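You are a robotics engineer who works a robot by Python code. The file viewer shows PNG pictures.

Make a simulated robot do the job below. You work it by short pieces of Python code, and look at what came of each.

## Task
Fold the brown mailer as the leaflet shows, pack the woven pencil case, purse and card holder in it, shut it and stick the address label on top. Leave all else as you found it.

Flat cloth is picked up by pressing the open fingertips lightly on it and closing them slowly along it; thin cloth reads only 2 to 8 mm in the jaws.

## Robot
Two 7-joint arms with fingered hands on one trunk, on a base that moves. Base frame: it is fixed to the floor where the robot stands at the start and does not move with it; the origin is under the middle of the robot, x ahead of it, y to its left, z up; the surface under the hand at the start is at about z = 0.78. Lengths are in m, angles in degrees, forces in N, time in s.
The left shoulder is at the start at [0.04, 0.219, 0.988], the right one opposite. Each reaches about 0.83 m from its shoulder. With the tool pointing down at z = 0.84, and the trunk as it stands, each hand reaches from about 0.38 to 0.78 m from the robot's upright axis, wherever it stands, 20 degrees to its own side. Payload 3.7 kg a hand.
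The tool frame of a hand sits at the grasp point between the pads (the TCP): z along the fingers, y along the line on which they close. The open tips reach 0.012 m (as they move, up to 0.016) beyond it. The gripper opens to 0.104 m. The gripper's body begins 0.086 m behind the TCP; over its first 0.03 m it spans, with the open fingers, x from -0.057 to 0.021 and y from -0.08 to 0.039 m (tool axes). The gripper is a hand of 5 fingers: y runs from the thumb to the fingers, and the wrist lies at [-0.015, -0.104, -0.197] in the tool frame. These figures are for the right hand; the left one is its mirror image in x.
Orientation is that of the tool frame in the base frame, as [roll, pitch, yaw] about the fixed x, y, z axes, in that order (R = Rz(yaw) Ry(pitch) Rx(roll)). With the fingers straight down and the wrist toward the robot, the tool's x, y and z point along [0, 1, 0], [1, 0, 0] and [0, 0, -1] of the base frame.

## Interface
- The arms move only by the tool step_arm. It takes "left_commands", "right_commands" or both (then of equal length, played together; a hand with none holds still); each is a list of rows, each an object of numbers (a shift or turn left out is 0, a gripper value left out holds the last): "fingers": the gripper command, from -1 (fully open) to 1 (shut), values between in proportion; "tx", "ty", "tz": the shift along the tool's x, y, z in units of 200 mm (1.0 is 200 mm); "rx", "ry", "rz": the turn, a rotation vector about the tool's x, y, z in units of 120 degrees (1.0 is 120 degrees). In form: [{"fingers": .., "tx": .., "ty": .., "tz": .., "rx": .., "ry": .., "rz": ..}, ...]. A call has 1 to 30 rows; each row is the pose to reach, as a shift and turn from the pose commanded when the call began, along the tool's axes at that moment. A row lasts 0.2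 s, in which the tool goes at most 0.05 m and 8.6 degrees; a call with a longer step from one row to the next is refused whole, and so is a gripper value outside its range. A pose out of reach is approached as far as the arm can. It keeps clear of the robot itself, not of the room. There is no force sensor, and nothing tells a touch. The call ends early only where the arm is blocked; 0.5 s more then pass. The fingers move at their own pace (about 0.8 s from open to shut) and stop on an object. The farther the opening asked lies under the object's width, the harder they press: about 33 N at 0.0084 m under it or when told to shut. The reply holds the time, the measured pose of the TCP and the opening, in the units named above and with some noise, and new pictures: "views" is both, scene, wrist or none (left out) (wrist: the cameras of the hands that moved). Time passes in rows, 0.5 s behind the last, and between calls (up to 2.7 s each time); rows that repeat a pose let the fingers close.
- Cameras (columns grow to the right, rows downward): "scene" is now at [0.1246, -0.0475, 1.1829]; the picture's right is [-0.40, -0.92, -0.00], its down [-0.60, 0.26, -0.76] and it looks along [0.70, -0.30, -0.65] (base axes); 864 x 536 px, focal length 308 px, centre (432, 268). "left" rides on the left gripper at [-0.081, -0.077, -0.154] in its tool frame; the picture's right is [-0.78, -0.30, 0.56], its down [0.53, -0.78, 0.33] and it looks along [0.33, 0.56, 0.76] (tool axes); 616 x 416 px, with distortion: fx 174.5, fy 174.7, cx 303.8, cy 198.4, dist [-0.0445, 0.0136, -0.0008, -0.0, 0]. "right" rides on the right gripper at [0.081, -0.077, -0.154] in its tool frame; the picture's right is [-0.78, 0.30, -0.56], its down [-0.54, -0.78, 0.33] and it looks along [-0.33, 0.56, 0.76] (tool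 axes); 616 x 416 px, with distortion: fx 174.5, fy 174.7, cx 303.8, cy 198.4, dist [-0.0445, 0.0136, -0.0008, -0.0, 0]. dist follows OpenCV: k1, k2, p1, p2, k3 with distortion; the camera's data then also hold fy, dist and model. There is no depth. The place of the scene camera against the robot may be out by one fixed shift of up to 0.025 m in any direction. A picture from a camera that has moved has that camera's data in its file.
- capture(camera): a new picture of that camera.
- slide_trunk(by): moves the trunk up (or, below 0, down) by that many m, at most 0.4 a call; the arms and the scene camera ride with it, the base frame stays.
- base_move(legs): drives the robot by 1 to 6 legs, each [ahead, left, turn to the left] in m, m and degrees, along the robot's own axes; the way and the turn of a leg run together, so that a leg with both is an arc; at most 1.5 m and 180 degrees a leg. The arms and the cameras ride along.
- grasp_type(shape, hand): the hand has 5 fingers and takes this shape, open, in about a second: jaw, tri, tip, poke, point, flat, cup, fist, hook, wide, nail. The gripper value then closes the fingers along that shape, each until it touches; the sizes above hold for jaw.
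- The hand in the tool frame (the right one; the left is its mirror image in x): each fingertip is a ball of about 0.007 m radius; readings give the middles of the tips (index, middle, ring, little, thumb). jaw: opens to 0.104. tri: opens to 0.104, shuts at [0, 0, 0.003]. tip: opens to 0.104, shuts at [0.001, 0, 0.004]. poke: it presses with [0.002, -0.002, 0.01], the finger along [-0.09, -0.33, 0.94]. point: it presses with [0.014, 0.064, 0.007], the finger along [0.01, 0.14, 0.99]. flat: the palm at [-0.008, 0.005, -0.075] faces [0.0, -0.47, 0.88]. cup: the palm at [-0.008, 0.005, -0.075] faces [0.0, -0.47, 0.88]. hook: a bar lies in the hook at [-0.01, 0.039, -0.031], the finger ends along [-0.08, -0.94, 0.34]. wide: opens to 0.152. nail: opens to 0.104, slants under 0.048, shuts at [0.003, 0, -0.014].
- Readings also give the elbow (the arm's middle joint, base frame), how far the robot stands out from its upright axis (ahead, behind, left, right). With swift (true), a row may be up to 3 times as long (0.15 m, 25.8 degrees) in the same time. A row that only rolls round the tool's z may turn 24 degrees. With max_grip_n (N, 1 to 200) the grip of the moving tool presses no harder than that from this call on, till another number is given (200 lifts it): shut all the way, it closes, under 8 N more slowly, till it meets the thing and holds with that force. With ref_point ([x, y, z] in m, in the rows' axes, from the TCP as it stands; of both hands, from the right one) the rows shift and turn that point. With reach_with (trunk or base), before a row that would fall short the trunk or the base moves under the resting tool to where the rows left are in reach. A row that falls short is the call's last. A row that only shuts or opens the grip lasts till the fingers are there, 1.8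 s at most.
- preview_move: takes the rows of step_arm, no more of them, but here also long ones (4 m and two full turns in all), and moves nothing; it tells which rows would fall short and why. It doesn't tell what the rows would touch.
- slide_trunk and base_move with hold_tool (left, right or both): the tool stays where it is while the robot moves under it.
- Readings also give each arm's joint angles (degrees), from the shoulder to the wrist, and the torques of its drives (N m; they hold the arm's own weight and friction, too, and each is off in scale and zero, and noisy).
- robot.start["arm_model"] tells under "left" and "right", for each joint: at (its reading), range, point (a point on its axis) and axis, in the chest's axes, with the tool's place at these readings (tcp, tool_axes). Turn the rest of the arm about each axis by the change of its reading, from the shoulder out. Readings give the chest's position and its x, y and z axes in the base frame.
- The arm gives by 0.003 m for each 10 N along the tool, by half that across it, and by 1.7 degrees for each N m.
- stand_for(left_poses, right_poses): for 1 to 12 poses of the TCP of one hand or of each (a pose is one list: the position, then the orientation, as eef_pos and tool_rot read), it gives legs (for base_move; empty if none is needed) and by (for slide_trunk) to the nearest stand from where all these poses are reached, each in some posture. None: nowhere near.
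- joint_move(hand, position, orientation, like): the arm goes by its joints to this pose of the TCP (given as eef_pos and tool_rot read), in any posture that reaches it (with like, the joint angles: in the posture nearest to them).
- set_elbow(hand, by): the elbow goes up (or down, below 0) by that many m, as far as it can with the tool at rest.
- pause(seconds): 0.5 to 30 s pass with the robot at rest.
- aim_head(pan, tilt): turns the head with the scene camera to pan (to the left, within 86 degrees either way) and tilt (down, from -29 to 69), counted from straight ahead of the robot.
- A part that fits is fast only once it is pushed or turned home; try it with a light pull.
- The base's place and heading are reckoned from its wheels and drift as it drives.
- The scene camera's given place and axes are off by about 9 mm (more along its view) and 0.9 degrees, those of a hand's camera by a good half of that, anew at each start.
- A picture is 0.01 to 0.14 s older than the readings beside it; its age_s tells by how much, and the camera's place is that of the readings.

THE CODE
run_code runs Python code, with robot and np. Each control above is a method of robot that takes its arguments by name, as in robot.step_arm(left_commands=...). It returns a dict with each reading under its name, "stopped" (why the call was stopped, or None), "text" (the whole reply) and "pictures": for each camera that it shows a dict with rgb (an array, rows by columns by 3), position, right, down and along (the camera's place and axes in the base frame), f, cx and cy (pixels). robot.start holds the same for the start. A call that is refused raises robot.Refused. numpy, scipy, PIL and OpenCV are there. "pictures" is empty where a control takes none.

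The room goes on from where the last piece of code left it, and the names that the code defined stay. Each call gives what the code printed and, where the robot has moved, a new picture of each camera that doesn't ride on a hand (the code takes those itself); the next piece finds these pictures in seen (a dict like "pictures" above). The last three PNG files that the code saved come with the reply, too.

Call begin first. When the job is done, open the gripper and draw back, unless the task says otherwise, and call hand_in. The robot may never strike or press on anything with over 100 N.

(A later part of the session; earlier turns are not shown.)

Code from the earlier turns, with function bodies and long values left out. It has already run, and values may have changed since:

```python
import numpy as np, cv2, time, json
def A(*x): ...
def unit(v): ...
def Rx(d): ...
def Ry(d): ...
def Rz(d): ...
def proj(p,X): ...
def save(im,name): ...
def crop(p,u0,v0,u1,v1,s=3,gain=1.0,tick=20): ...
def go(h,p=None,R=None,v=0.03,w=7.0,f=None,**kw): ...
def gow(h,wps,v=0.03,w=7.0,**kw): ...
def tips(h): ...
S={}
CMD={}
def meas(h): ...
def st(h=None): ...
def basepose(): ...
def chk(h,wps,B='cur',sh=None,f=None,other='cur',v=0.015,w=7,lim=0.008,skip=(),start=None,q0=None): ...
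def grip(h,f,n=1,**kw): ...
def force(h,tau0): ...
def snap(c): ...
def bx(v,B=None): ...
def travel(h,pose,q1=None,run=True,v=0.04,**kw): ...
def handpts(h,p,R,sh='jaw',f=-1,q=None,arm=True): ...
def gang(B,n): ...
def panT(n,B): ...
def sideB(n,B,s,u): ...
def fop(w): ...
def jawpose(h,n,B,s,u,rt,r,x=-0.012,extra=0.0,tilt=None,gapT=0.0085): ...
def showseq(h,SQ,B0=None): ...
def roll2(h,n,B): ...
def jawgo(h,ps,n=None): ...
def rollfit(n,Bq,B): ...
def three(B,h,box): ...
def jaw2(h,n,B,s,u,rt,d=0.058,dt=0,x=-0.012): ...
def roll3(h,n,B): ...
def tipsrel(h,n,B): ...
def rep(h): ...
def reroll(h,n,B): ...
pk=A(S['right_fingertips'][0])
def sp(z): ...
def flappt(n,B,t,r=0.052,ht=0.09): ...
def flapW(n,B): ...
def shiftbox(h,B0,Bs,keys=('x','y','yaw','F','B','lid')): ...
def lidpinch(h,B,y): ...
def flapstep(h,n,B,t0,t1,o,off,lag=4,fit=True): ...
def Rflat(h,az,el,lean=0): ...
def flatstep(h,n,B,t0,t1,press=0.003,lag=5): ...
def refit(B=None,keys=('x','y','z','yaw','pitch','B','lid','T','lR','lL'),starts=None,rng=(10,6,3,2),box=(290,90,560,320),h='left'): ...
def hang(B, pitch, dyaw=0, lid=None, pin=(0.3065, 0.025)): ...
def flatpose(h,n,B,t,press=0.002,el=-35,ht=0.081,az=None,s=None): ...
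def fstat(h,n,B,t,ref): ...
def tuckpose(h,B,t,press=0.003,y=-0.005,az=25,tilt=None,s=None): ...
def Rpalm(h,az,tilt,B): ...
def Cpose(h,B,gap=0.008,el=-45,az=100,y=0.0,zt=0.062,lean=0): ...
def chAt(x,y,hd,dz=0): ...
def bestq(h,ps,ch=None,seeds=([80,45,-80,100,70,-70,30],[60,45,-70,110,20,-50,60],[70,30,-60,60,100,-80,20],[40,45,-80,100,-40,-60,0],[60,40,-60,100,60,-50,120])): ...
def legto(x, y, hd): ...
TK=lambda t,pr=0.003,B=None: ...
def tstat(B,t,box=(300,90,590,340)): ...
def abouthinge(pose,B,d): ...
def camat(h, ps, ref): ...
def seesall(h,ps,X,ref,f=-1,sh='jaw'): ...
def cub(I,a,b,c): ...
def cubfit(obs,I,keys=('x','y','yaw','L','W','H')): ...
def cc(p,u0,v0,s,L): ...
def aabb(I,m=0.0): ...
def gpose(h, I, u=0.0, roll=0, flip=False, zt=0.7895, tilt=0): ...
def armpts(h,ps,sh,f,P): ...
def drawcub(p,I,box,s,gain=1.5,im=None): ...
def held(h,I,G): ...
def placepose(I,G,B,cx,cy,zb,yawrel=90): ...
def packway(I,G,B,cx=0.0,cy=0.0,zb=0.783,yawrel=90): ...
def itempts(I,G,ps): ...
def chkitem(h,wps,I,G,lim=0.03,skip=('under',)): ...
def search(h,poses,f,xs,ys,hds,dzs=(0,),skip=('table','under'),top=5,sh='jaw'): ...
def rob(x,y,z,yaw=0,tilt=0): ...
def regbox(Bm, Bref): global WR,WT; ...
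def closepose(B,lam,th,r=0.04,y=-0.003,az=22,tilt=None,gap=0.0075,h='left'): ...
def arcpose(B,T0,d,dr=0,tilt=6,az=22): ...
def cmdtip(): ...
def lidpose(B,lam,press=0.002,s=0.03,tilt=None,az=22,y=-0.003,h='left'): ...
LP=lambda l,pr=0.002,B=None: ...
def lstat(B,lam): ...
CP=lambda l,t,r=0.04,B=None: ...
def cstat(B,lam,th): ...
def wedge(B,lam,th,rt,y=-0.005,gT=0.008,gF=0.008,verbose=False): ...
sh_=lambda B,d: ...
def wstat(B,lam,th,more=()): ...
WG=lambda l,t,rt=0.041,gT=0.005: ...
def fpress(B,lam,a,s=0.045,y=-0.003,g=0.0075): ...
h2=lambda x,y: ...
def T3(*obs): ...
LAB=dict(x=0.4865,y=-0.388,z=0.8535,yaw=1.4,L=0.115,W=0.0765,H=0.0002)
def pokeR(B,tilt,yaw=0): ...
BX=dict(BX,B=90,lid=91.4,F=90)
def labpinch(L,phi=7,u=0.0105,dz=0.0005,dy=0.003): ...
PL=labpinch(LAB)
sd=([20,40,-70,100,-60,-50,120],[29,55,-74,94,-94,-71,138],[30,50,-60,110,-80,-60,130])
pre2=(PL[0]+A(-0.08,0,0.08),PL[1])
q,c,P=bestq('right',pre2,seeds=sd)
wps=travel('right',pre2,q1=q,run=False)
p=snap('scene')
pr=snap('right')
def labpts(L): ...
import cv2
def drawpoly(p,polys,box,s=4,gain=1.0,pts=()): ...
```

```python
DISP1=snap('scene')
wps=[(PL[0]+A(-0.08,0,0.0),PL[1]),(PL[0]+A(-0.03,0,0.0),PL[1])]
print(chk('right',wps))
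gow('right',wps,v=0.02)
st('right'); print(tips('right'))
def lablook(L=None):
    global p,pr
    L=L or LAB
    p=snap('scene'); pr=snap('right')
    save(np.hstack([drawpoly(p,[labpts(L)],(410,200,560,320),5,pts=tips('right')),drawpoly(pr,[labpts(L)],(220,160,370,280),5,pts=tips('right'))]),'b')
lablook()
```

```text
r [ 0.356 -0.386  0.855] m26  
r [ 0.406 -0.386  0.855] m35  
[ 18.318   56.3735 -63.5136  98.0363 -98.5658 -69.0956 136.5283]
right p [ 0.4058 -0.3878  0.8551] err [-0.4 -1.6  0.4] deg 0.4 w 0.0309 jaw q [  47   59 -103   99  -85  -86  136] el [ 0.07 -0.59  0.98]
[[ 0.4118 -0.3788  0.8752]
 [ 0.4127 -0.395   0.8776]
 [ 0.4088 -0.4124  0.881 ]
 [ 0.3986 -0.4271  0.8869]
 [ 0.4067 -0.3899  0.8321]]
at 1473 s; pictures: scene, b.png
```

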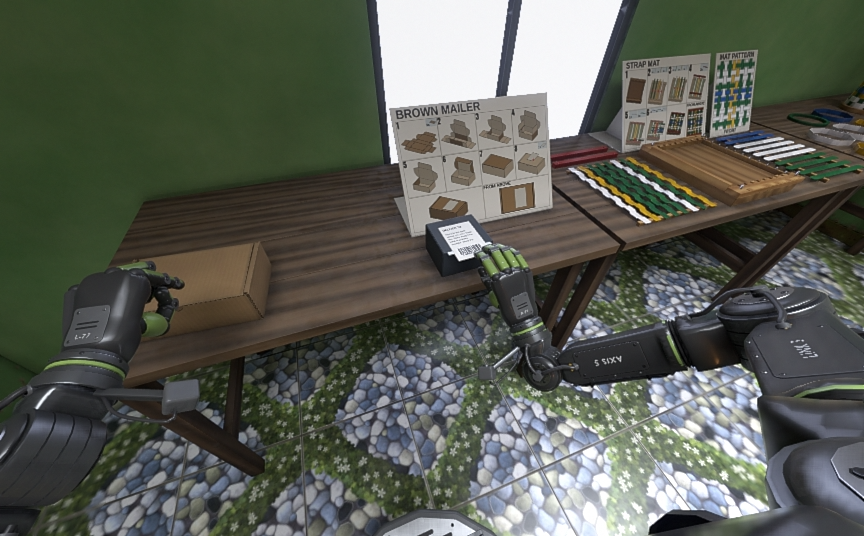

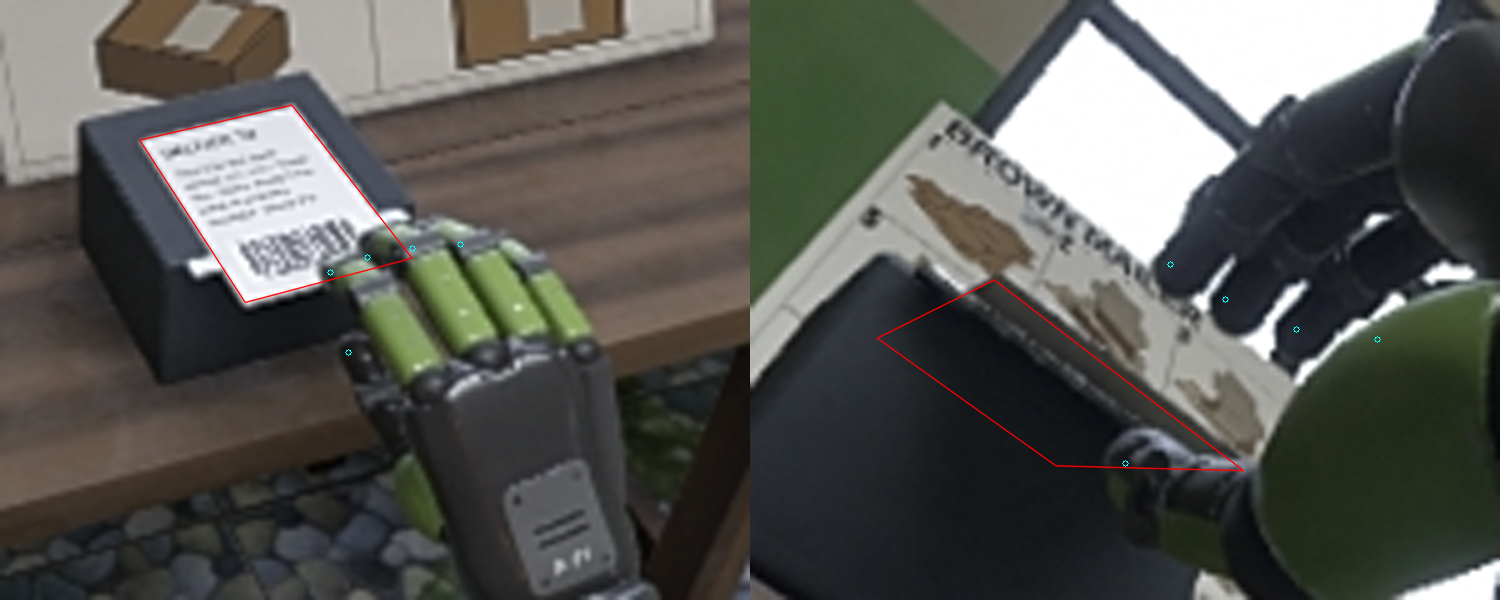

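```python
go('right',PL[0]+A(0,0.001,0),PL[1],v=0.008)
grip('right',fop(0.012),5)
st('right'); print(tips('right'))
lablook()
```

```text
right p [ 0.4353 -0.3847  0.8553] err [-0.9  0.5  0.6] deg 0.4 w 0.0113 jaw q [  50   56 -103   94  -83  -84  138] el [ 0.09 -0.58  0.98]
[[ 0.4403 -0.3773  0.8666]
 [ 0.4414 -0.3942  0.8694]
 [ 0.4378 -0.4108  0.872 ]
 [ 0.4267 -0.4258  0.8768]
 [ 0.4363 -0.3864  0.8418]]
at 1476 s; pictures: scene, b.png
```

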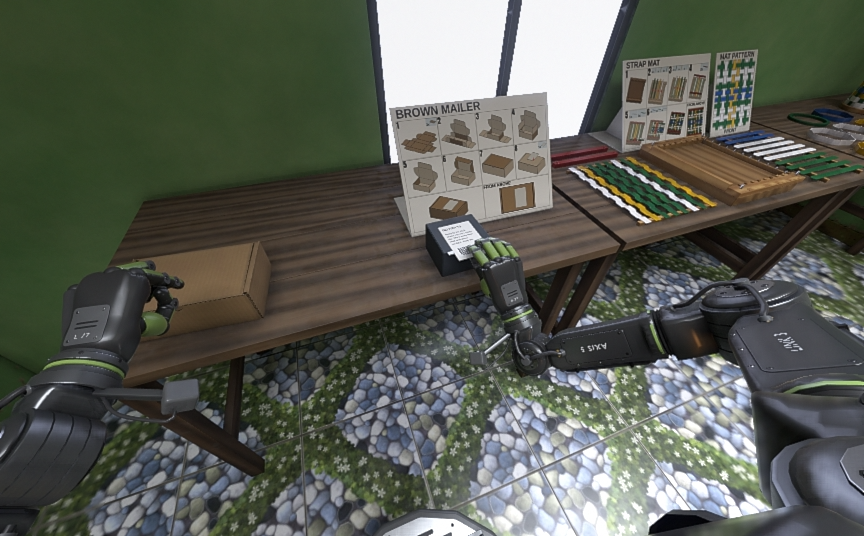

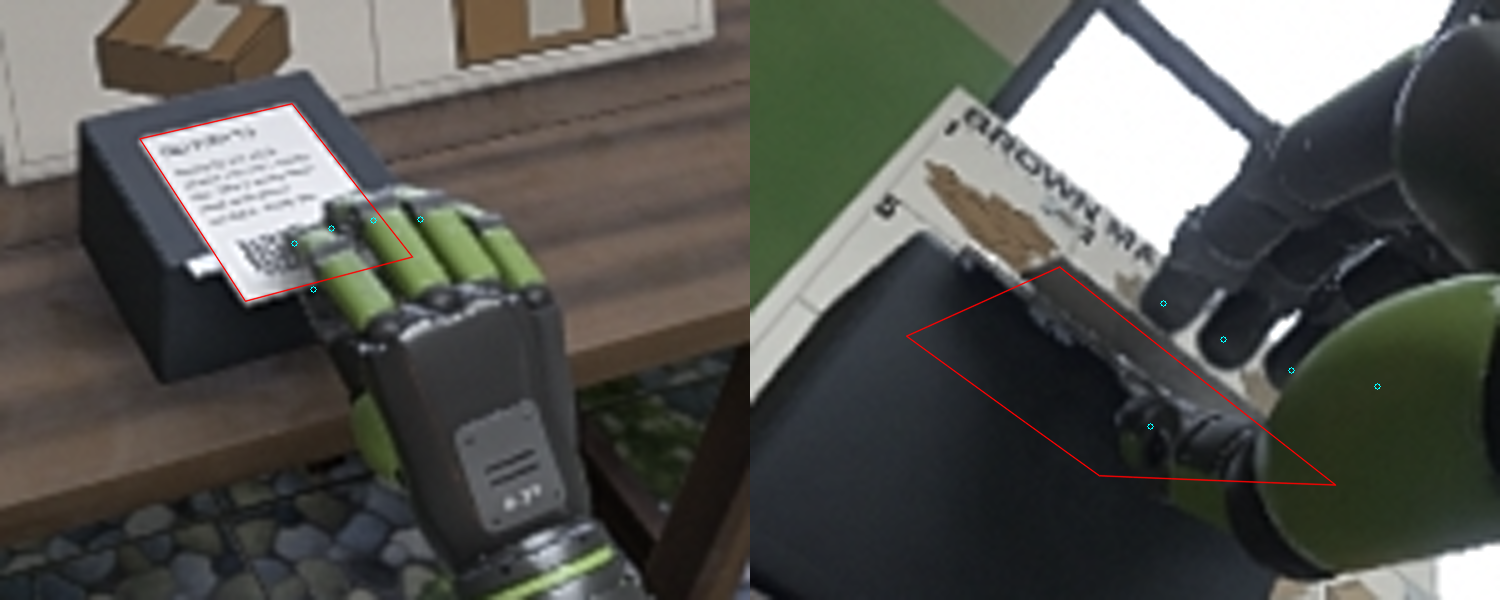

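```python
go('right',PL[0]+A(0.0025,0.001,0.0003),PL[1],v=0.004)
grip('right',1.0,8,max_grip_n=20)
st('right'); print(tips('right'))
lablook()
```

```text
right p [ 0.4368 -0.3851  0.8569] err [-1.9  0.1  1.9] deg 0.4 w 0.0002 jaw q [  51   56 -103   94  -83  -84  138] el [ 0.09 -0.58  0.98]
[[ 0.4415 -0.3757  0.8624]
 [ 0.4412 -0.3958  0.8631]
 [ 0.4382 -0.4125  0.8621]
 [ 0.4267 -0.4273  0.8676]
 [ 0.4384 -0.3845  0.8522]]
at 1478 s; pictures: scene, b.png
```

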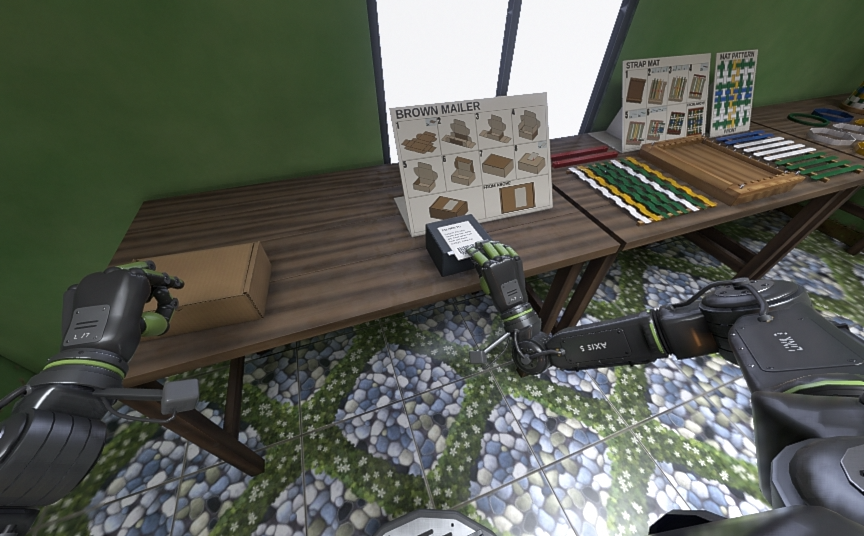

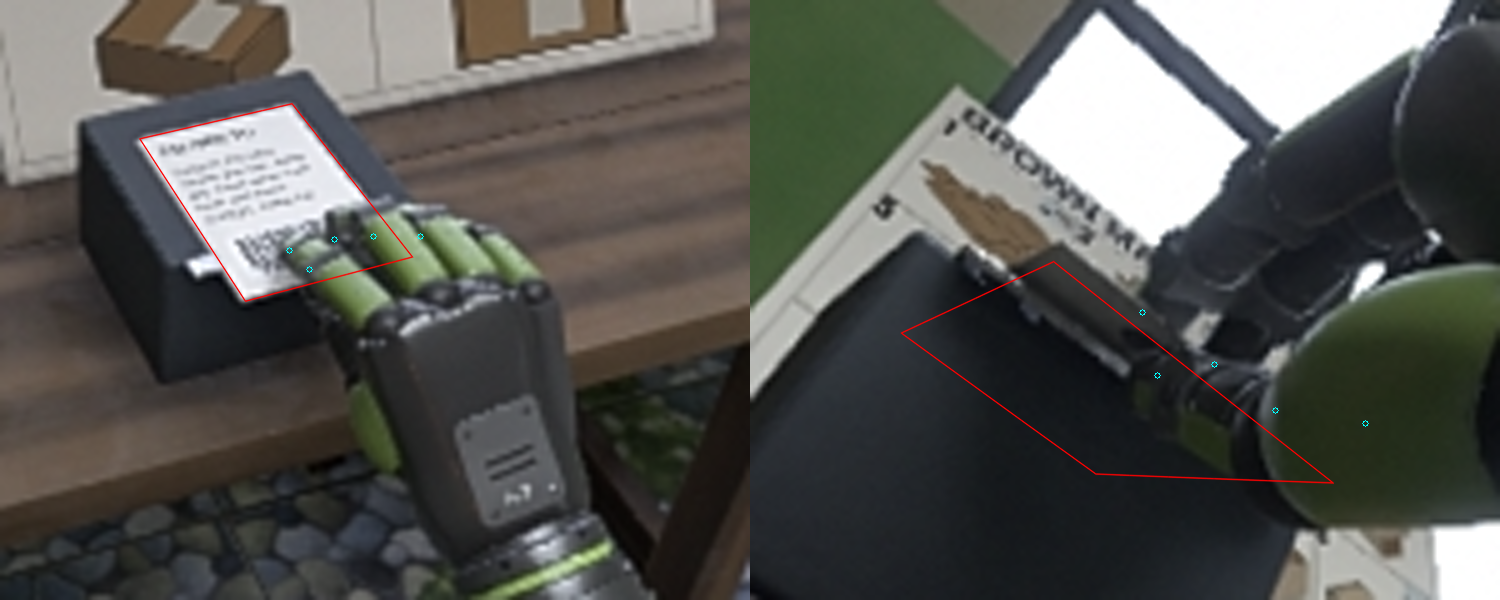

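```python
tau0=A(S['right_joint torques'])
P0=CMD['right'][0].copy()
dpull=unit(A(-np.cos(np.radians(12)),-0.024,np.sin(np.radians(12))))
for s in (0.004,0.008,0.012):
    go('right',P0+dpull*s,v=0.002); 
    print(s, (meas('right')[0]-CMD['right'][0]).round(4), force('right',tau0).round(1))
st('right'); print(tips('right'))
lablook()
```

```text
0.004 [-0.0035  0.0001  0.0005] [ 3.1  1.7 -0.5]
0.008 [-0.0009  0.0005  0.0012] [ 4.3  1.4 -0.3]
0.012 [-0.0027  0.0001 -0.001 ] [2.7 1.4 0.1]
right p [ 0.4243 -0.3854  0.8565] err [-2.7  0.1 -1. ] deg 0.4 w 0.0002 jaw q [  50   57 -103   96  -84  -85  137] el [ 0.09 -0.59  0.98]
[[ 0.4288 -0.3821  0.8621]
 [ 0.4275 -0.3941  0.8632]
 [ 0.4259 -0.4125  0.8609]
 [ 0.4141 -0.4276  0.8672]
 [ 0.4255 -0.386   0.8522]]
at 1481 s; pictures: scene, b.png
```

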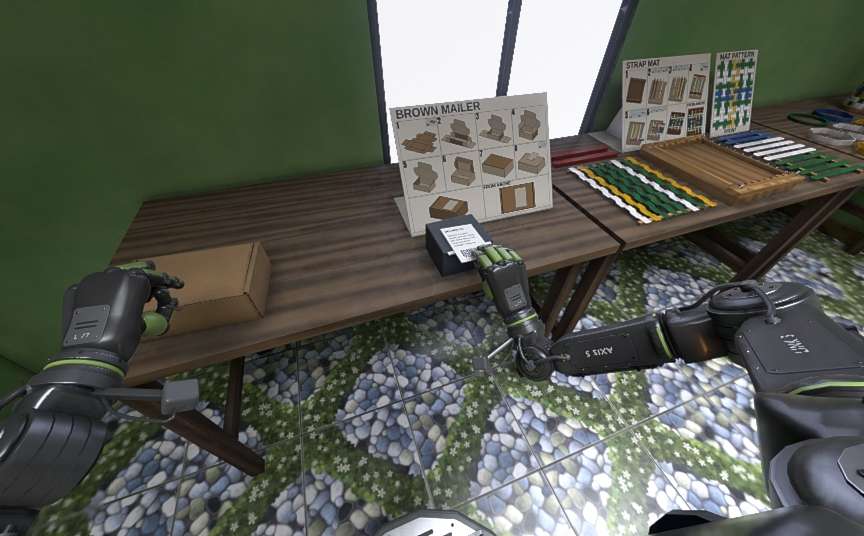

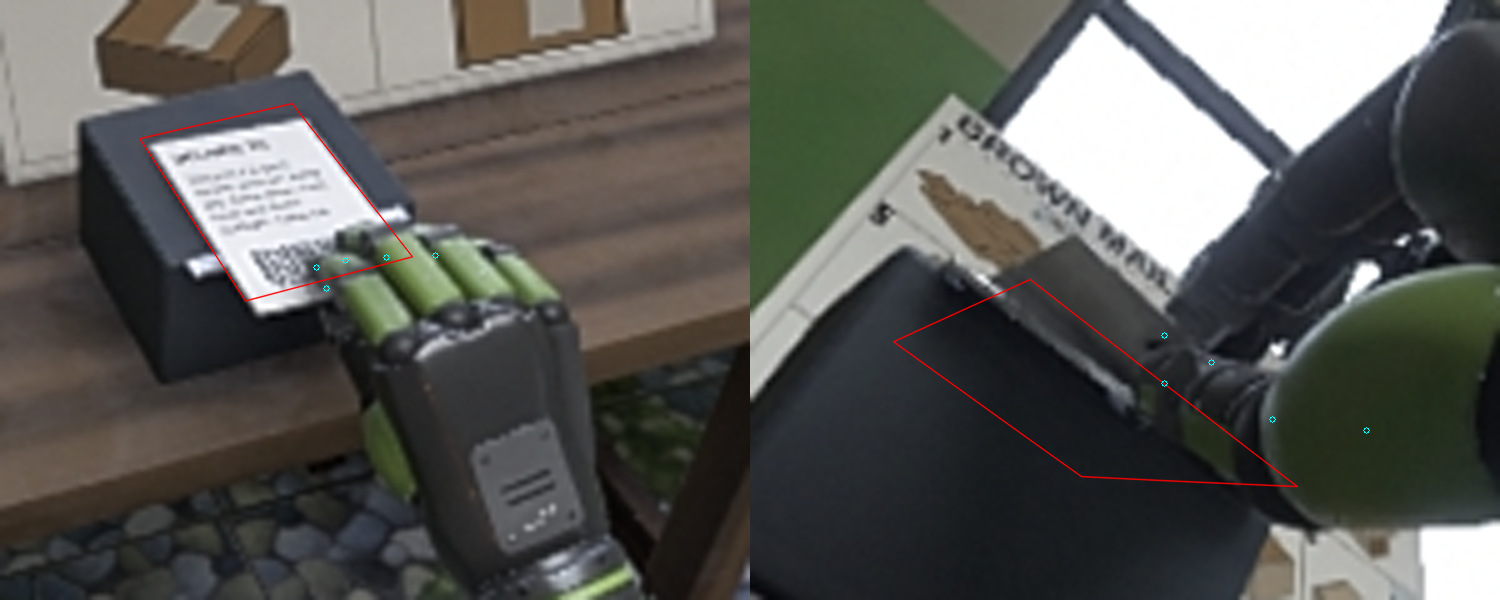

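```python
go('right',P0+dpull*0.055,v=0.004)
print((meas('right')[0]-CMD['right'][0]).round(4), force('right',tau0).round(1))
st('right'); print(tips('right'))
lablook()
```

```text
[-0.0014  0.0003  0.0011] [ 7.1  2.6 -0.8]
right p [ 0.3836 -0.3862  0.8675] err [-1.4  0.3  1.1] deg 0.5 w 0.0002 jaw q [  47   62 -104  105  -86  -87  133] el [ 0.06 -0.6   0.99]
[[ 0.3888 -0.3813  0.8736]
 [ 0.3873 -0.395   0.8735]
 [ 0.3852 -0.4133  0.8719]
 [ 0.3734 -0.4284  0.8781]
 [ 0.3848 -0.3868  0.8632]]
at 1483 s; pictures: scene, b.png
```

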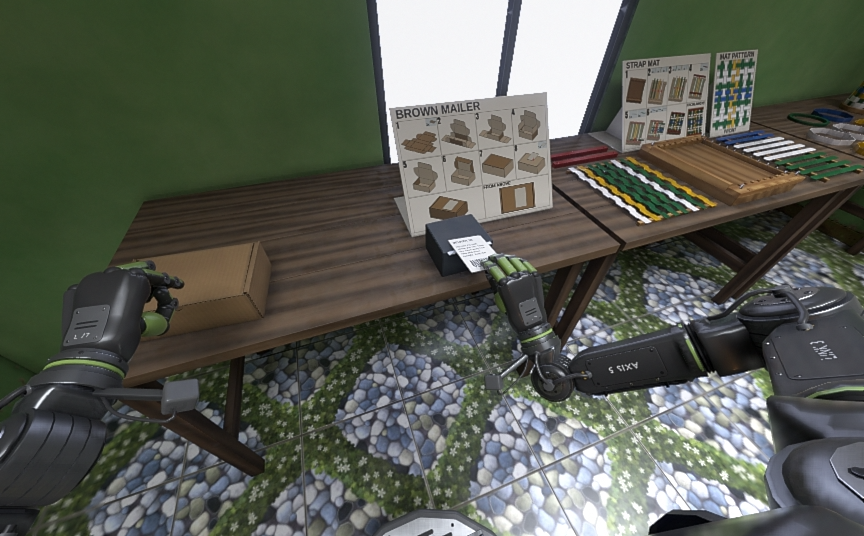

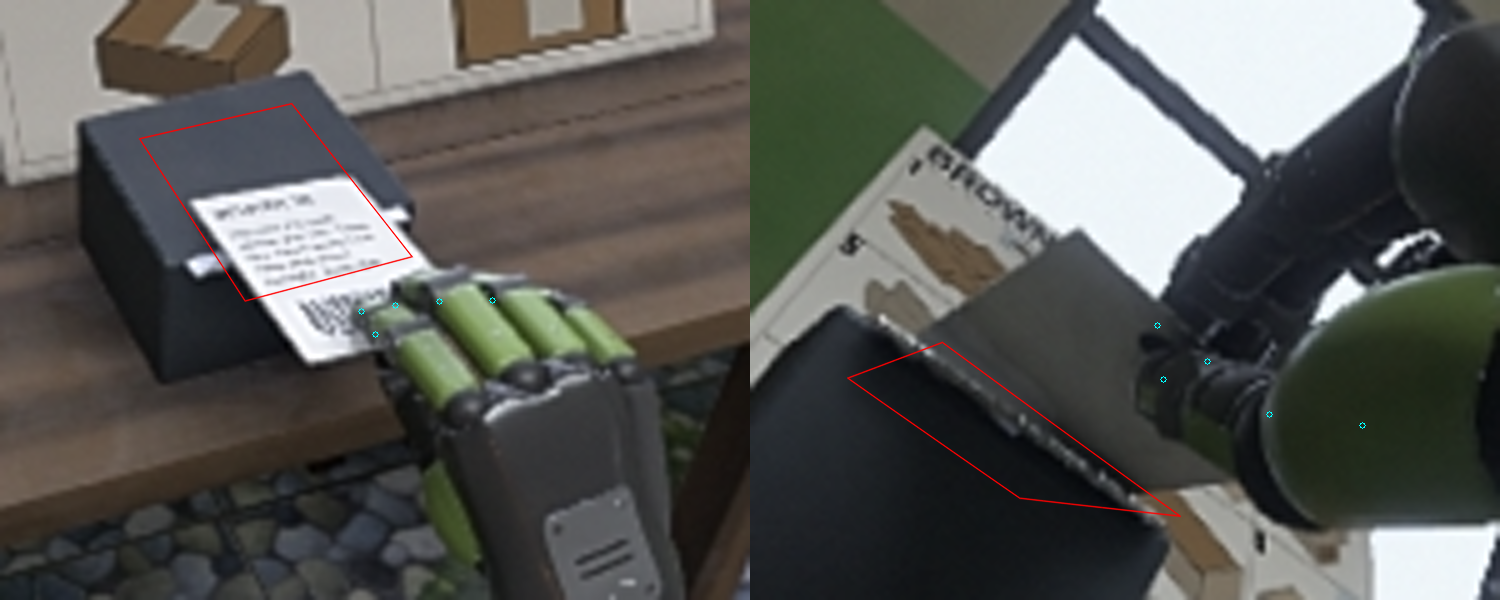

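```python
go('right',P0+dpull*0.115,v=0.004)
st('right'); print(tips('right'))
p=snap('scene'); pr=snap('right')
save(np.hstack([drawpoly(p,[],(410,200,560,350),4,pts=tips('right')),drawpoly(pr,[],(200,160,390,310),4,pts=tips('right'))]),'b')
```

```text
right p [ 0.3232 -0.3869  0.879 ] err [-3.   1.1  0.1] deg 0.4 w 0.0002 jaw q [  43   67 -107  114  -91  -92  129] el [ 0.04 -0.61  1.  ]
[[ 0.3289 -0.3791  0.8862]
 [ 0.327  -0.3956  0.885 ]
 [ 0.3237 -0.4145  0.8834]
 [ 0.313  -0.4291  0.8896]
 [ 0.325  -0.3892  0.8761]]
at 1487 s; pictures: scene, b.png
```

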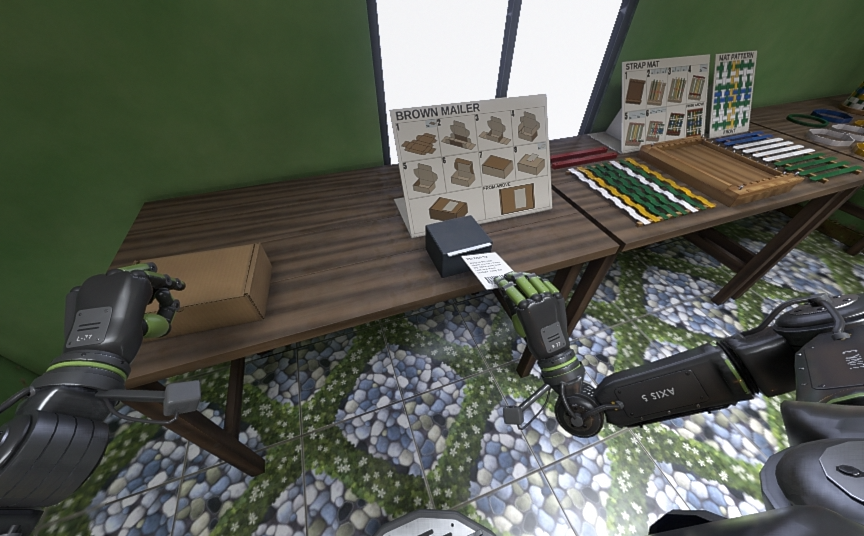

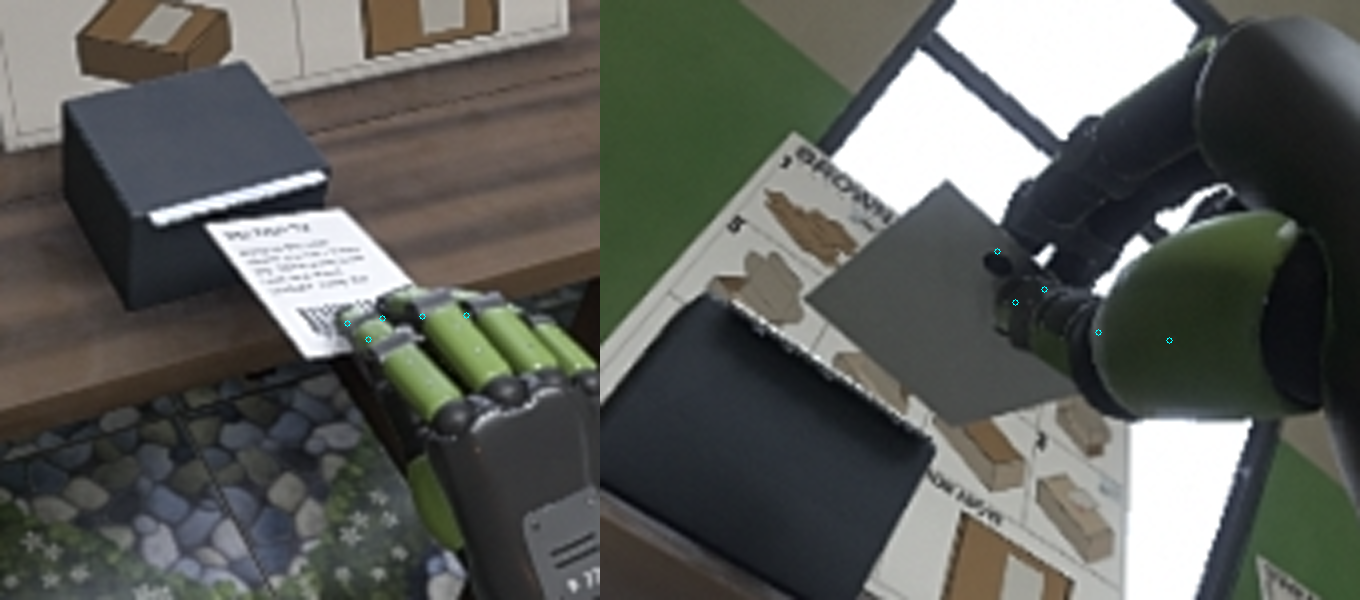

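```python
from scipy.optimize import least_squares
from scipy.spatial.transform import Rotation as Ro
def pix(u,v,u0,v0,s): return A((u+0.5)/s-0.5+u0,(v+0.5)/s-0.5+v0)
def labfit(obs,L0,prior=0.0):
    # obs: (pic, corner index, pixel); corners: 0 near-right,1 far-right,2 far-left,3 near-left
    R0=L0.get('R',Rz(L0['yaw']))
    def mk(x): return dict(L0,x=L0['x']+x[0],y=L0['y']+x[1],z=L0['z']+x[2],R=Ro.from_rotvec(x[3:6]).as_matrix()@R0)
    def res(x):
        P=labpts(mk(x)); r=np.concatenate([np.array(proj(p,P[i])).ravel()[:2]-uv for p,i,uv in obs])
        return np.r_[r,prior*x[:3]/0.005,prior*x[3:]/0.1]
    s=least_squares(res,np.zeros(6),x_scale=[.01]*3+[.1]*3); L=mk(s.x)
    e=Ro.from_matrix(L['R']).as_euler('xyz',degrees=True); L['yaw']=e[2]
    print('label c',A(L['x'],L['y'],L['z']).round(4),'rpy',e.round(1),'res',s.fun[:2*len(obs)].round(1)); return L
obs=[(p,2,pix(204,223,410,200,4)),(p,1,pix(341,207,410,200,4)),(p,3,pix(305,359,410,200,4)),
     (pr,3,pix(346,180,200,160,4)),(pr,2,pix(205,297,200,160,4)),(pr,1,pix(357,425,200,160,4))]
L1=labfit(obs,dict(LAB,x=0.372,z=0.88))
def labrel(L):
    P,R=meas('right'); return (R.T@(A(L['x'],L['y'],L['z'])-P),R.T@L['R'])
def labat(G,pose=None):
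    P,R=pose or meas('right'); c=P+R@G[0]; Rl=R@G[1]
    return dict(LAB,x=c[0],y=c[1],z=c[2],R=Rl,yaw=np.degrees(np.arctan2(Rl[1,0],Rl[0,0])))
GL=labrel(L1); print(GL)
print([ (L1['R'].T@(t-A(L1['x'],L1['y'],L1['z']))).round(4) for t in tips('right')])
save(np.hstack([drawpoly(p,[labpts(L1)],(410,200,560,350),4,pts=tips('right')),drawpoly(pr,[labpts(L1)],(200,160,390,310),4,pts=tips('right'))]),'b')
```

```text
label c [ 0.3698 -0.393   0.873 ] rpy [ 5.8  9.6 -1.9] res [ 0.7 -0.2  0.6 -0.5  0.8  0.1 -0.4 -0.3 -0.5 -0.1 -0.6  0.1]
(array([-0.0072, -0.0015,  0.0468]), array([[-0.0497,  0.9698, -0.2389],
       [-0.058 ,  0.236 ,  0.97  ],
       [ 0.9971,  0.062 ,  0.0445]]))
[array([-0.043 ,  0.0131,  0.0048]), array([-0.0441, -0.0035,  0.0051]), array([-0.0465, -0.0226,  0.005 ]), array([-0.0576, -0.037 ,  0.0109]), array([-0.0448,  0.0019, -0.0047])]
at 1487 s; pictures: b.png
```

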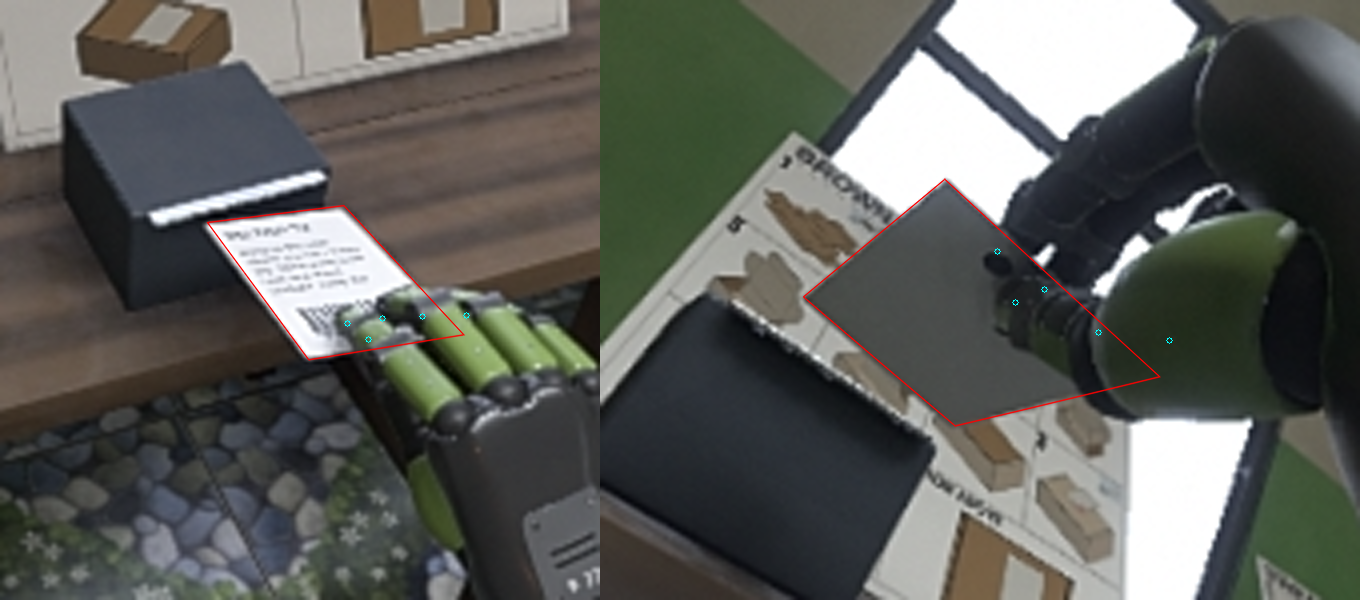

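```python
go('right',A(0.36,-0.375,0.93),v=0.01)
print(pk, basepose()); st()
pr=snap('right'); p=snap('scene'); Lh=labat(GL)
save(np.hstack([drawpoly(p,[labpts(Lh)],(410,170,560,320),4,pts=tips('right')),drawpoly(pr,[labpts(Lh)],(200,160,390,310),4,pts=tips('right'))]),'b')
```

```text
[0.0026 0.0011 0.0027] (array([-0.0968, -0.1133,  0.    ]), array([[ 1.    , -0.0066,  0.    ],
       [ 0.0066,  1.    ,  0.    ],
       [ 0.    ,  0.    ,  1.    ]]))
left p [0.4184 0.0996 0.9531] err [-1.9  3.1 -2.5] deg 0.3 w 0.0 poke q [ 11  50 -26 130 -20 -41  66] el [-0.    0.34  0.9 ]
right p [ 0.3573 -0.3743  0.9305] err [-2.7  0.7  0.5] deg 0.4 w 0.0002 jaw q [  49   70 -102  120  -85  -84  125] el [ 0.04 -0.62  1.02]
at 1489 s; pictures: scene, b.png
```

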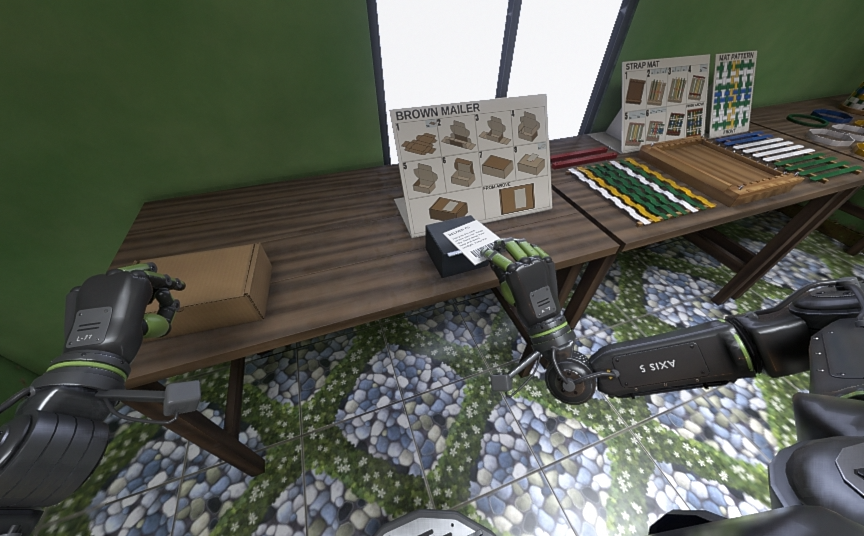

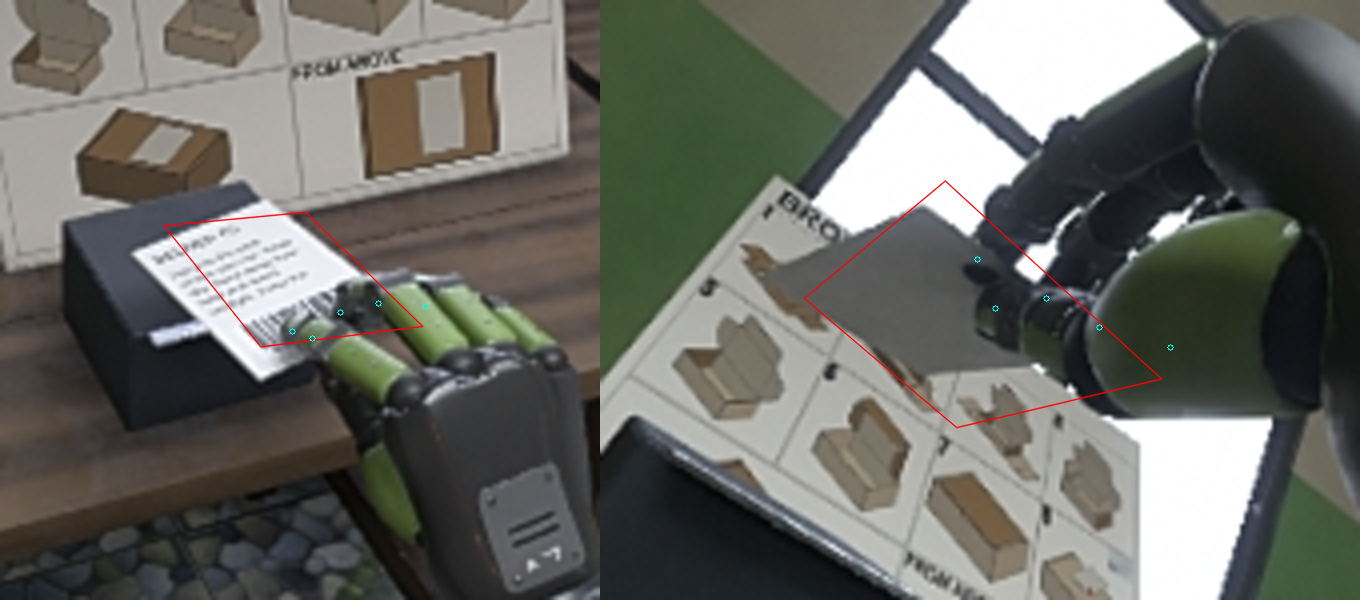

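```python
obs=[(p,2,pix(132,252,410,170,4)),(p,1,pix(262,198,410,170,4)),(p,3,pix(260,381,410,170,4)),
     (pr,3,pix(321,205,200,160,4)),(pr,2,pix(152,281,200,160,4)),(pr,1,pix(327,374,200,160,4))]
L2=labfit(obs,Lh)
GL2=labrel(L2); print(GL2)
print([ (L2['R'].T@(t-A(L2['x'],L2['y'],L2['z']))).round(4) for t in tips('right')])
P,R=meas('right'); print(((tips('right')-P)@R).round(4))
save(np.hstack([drawpoly(p,[labpts(L2)],(410,170,560,320),4,pts=tips('right')),drawpoly(pr,[labpts(L2)],(200,160,390,310),4,pts=tips('right'))]),'b')
```

```text
label c [ 0.4029 -0.369   0.9238] rpy [-7.3  6.9  6.4] res [-0.1  0.4  1.1 -0.6 -0.3  0.   0.1  0.   0.  -0.2 -0.7  0.1]
(array([ 0.0043, -0.0008,  0.0462]), array([[ 0.0861,  0.9963,  0.0081],
       [ 0.0064, -0.0086,  0.9999],
       [ 0.9963, -0.086 , -0.0071]]))
[array([-0.0426,  0.0121,  0.0039]), array([-0.0444, -0.0111,  0.0044]), array([-0.0487, -0.028 ,  0.0038]), array([-0.0624, -0.042 ,  0.0033]), array([-0.0426,  0.0022, -0.005 ])]
[[ 0.0127  0.0027  0.0027]
 [-0.0105  0.0034  0.0029]
 [-0.0277  0.0029  0.0001]
 [-0.0429  0.0025 -0.0123]
 [ 0.0028 -0.0061  0.0037]]
at 1489 s; pictures: b.png
```

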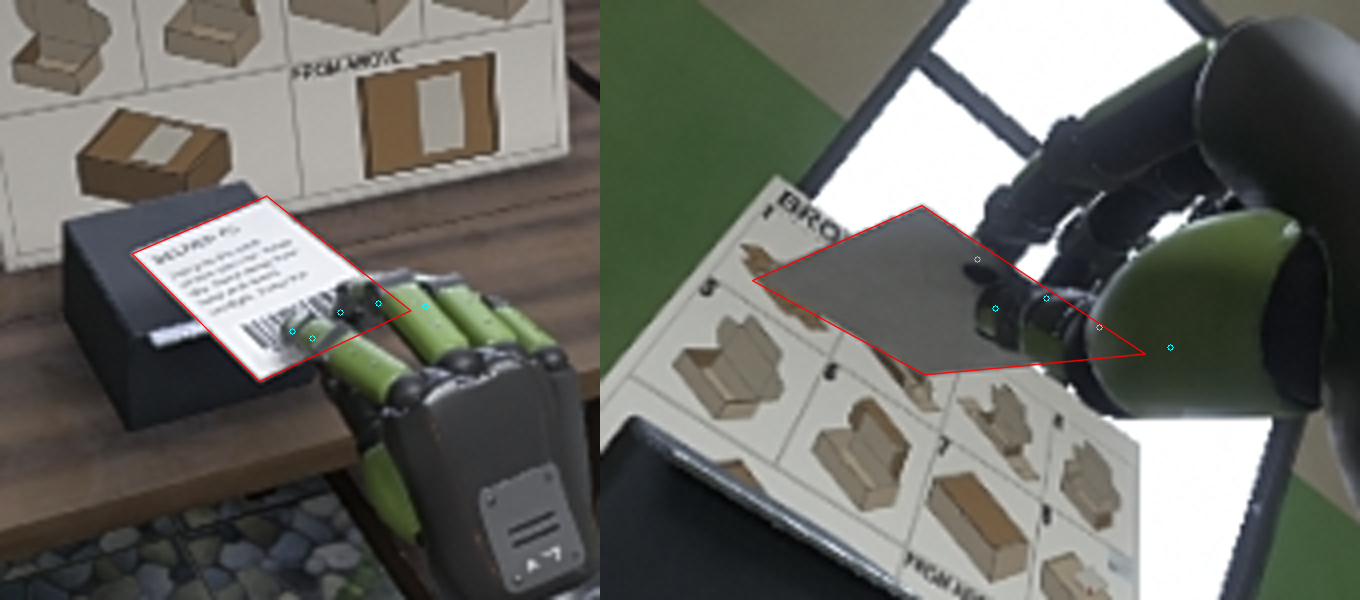

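```python
ims=[]
def samp(tag=''):
    global pr
    pr=snap('right'); P,R=meas('right'); T=((tips('right')-P)@R*1000).round(1)
    print(tag,S['time'] if 'time' in S else '',T[0],T[1],T[4])
    ims.append(drawpoly(pr,[labpts(labat(GL2))],(220,170,370,290),2.5))
samp('0')
go('right',A(0.43,-0.385,0.885),v=0.015); samp('moved')
grip('right',1.0,1,max_grip_n=8); samp('8N')
for i in range(5):
    grip('right',1.0,1); samp()
save(np.vstack([np.hstack(ims[:4]),np.hstack(ims[4:8])]),'b')
```

```text
0  [12.7  2.7  2.7] [-10.5   3.4   2.9] [ 2.8 -6.1  3.7]
moved  [5.3 6.2 4.2] [-9.8  4.2  3.4] [ 0.2 -4.4  3.1]
8N  [7.4 5.4 4.3] [-11.3   5.2   2.4] [ 0.3 -5.9  3.3]
  [6.8 6.4 3.6] [-11.3   5.2   2.4] [-0.3 -4.9  2.7]
  [5.8 6.1 4.6] [-11.3   5.2   2.4] [-0.3 -4.9  2.7]
  [5.8 6.1 4.6] [-11.3   5.2   2.4] [-0.3 -4.9  2.7]
  [5.8 6.1 4.6] [-11.3   5.2   2.4] [-0.3 -4.9  2.7]
  [5.8 6.1 4.6] [-11.3   5.2   2.4] [-0.3 -4.9  2.7]
at 1493 s; pictures: scene, b.png
```

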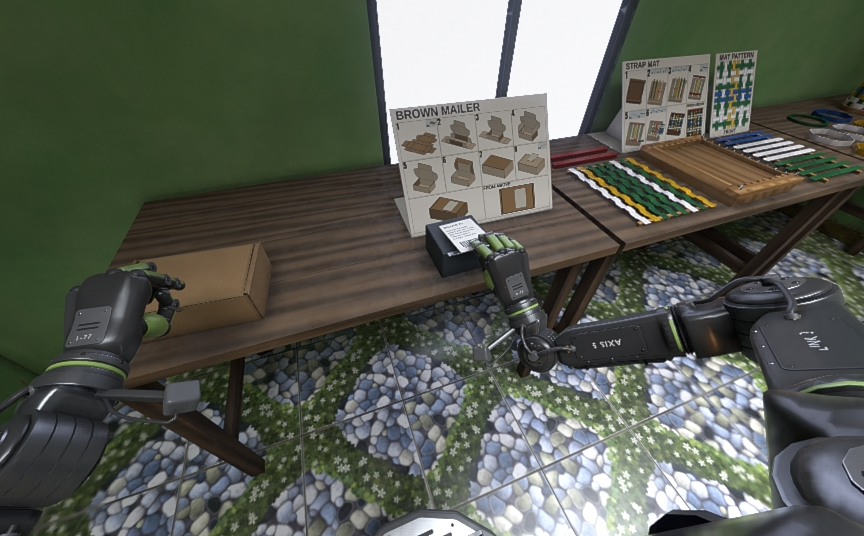

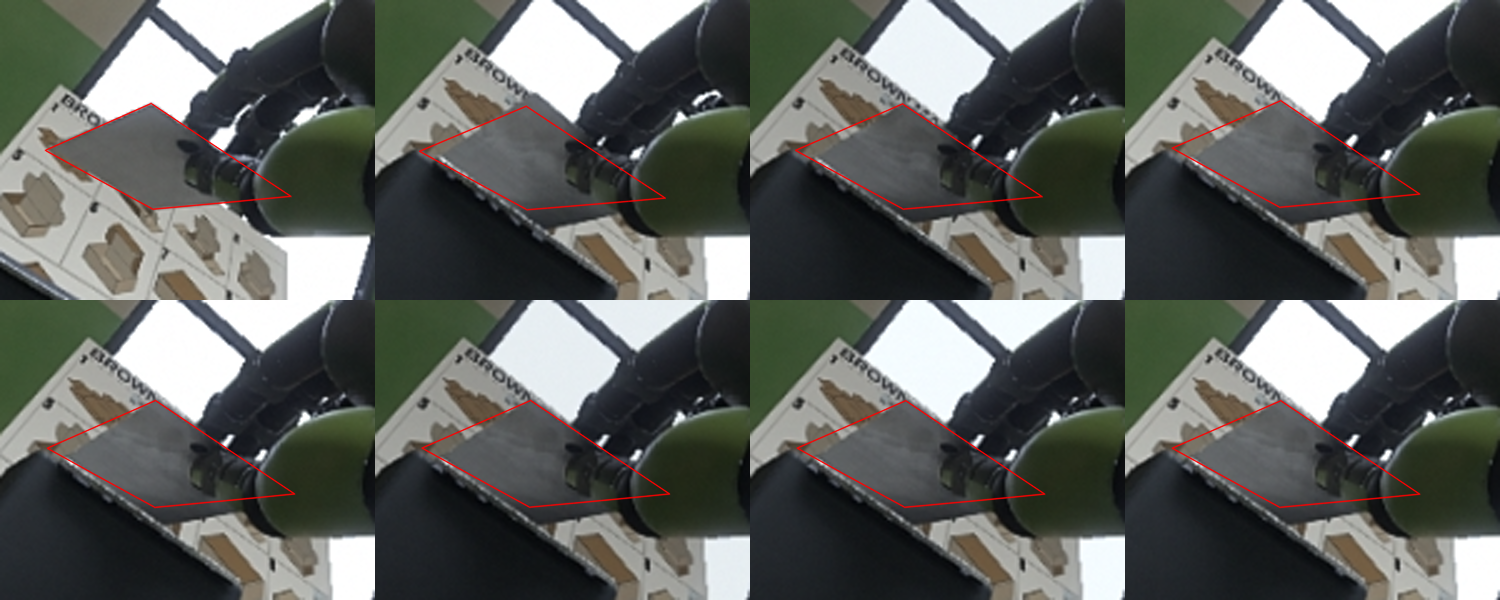

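```python
pr=snap('right'); p=snap('scene'); Lh=labat(GL2)
save(np.hstack([drawpoly(p,[],(420,200,520,280),7),drawpoly(pr,[],(220,190,340,270),7,gain=1.5)]),'b')
```

```text
at 1493 s; pictures: b.png
```

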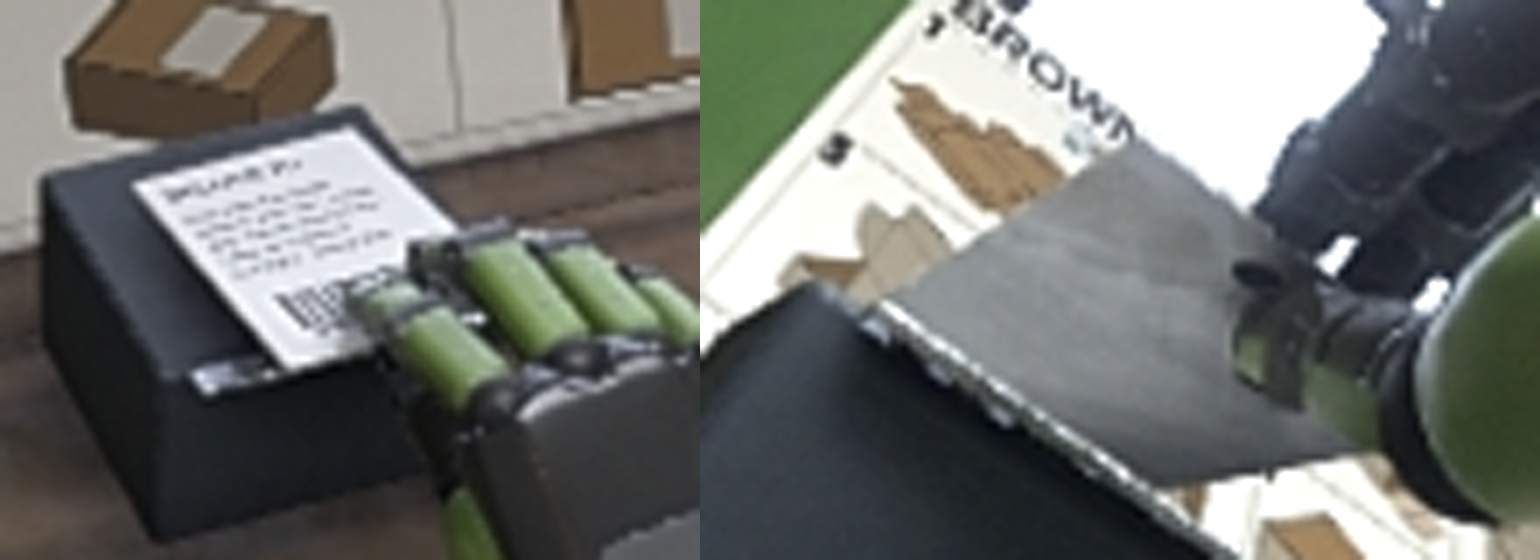

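```python
obs=[(p,2,pix(133,185,420,200,7)),(p,1,pix(350,125,420,200,7)),(p,3,pix(286,372,420,200,7)),
     (pr,3,pix(434,138,220,190,7)),(pr,2,pix(178,302,220,190,7)),(pr,1,pix(455,492,220,190,7))]
L3=labfit(obs,Lh); GL=labrel(L3); print(GL)
print([ (L3['R'].T@(t-A(L3['x'],L3['y'],L3['z']))).round(4) for t in tips('right')])
ZL=0.8565
def labplace(slope,dz=0.0,B=None,G=None,dx=0.0,dy=0.0,dyaw=0.0,roll=0.0):
    B=B or BX; G=G or GL
    Rl=Rz(B['yaw']+dyaw)@Ry(slope)@Rx(roll); far=bx((0.0575+dx,-0.020+dy,ZL+dz),B); c=far-Rl@A(0.0575,0,0)
    R=Rl@G[1].T; return (c-R@G[0],R)
for sl in (10,12,14,16,18,20,24):
    ps=labplace(sl)
    out=[]
    for f in (1.0,fop(0.008)):
        hp=handpts('right',*ps,'jaw',f)
        loc=(hp[0]-bx((0,0,0)))@Rz(BX['yaw'])
        d=np.c_[np.maximum(np.abs(loc[:,0])-0.076,0),np.maximum(np.abs(loc[:,1])-0.12,0),np.maximum(loc[:,2]-0.8575,0)]
        dd=np.linalg.norm(d,axis=1)-hp[1]; i=dd.argmin(); out.append((hp[2][i],round(dd[i]*1000,1),loc[i].round(3)))
    print(sl,ps[0].round(4),'pitch',np.degrees(np.arcsin(-ps[1][2,2])).round(1),out)
hp=handpts('right',A(0,0,0),np.eye(3),'jaw',1.0)
for a,b,c in zip(*hp):
    if 'th' in c: print(c,a.round(3),b)
```

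```text
label c [ 0.4759 -0.3857  0.878 ] rpy [-1.4  7.5  1.6] res [-0.3 -0.4 -0.1  0.2  0.2 -0.   0.   0.  -0.6 -0.1  0.7  0.2]
(array([-0.0017, -0.0031,  0.0489]), array([[ 0.0042,  0.9943, -0.1067],
       [-0.0146,  0.1068,  0.9942],
       [ 0.9999, -0.0027,  0.0149]]))
[array([-0.0444,  0.0086,  0.0076]), array([-0.0467, -0.0085,  0.0085]), array([-0.0486, -0.0259,  0.007 ]), array([-0.0615, -0.0402,  0.009 ]), array([-0.0462,  0.0013, -0.0027])]
10 [0.5034 0.1366 0.8771] pitch 9.1 [('f4', np.float64(-7.1), array([-0.075, -0.018,  0.859])), ('f4', np.float64(-8.5), array([-0.07 , -0.019,  0.856]))]
12 [0.5042 0.1366 0.8807] pitch 11.1 [('f4', np.float64(-2.5), array([-0.075, -0.018,  0.863])), ('f4', np.float64(-5.8), array([-0.076, -0.019,  0.86 ]))]
14 [0.5051 0.1365 0.8843] pitch 13.1 [('f4', np.float64(2.1), array([-0.075, -0.018,  0.868])), ('f4', np.float64(-1.1), array([-0.076, -0.019,  0.865]))]
16 [0.5062 0.1365 0.8879] pitch 15.1 [('f4', np.float64(6.7), array([-0.074, -0.018,  0.873])), ('f4', np.float64(3.5), array([-0.075, -0.019,  0.869]))]
18 [0.5073 0.1364 0.8914] pitch 17.1 [('f4', np.float64(11.3), array([-0.074, -0.018,  0.877])), ('f4', np.float64(8.1), array([-0.075, -0.019,  0.874]))]
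20 [0.5086 0.1363 0.8949] pitch 19.1 [('f4', np.float64(15.9), array([-0.073, -0.018,  0.882])), ('f4', np.float64(12.5), array([-0.061, -0.019,  0.878]))]
24 [0.5115 0.1361 0.9017] pitch 23.1 [('f4', np.float64(24.3), array([-0.058, -0.019,  0.89 ])), ('f4', np.float64(20.7), array([-0.06 , -0.019,  0.887]))]
at 1493 s; pictures: none, as the robot has not moved
```

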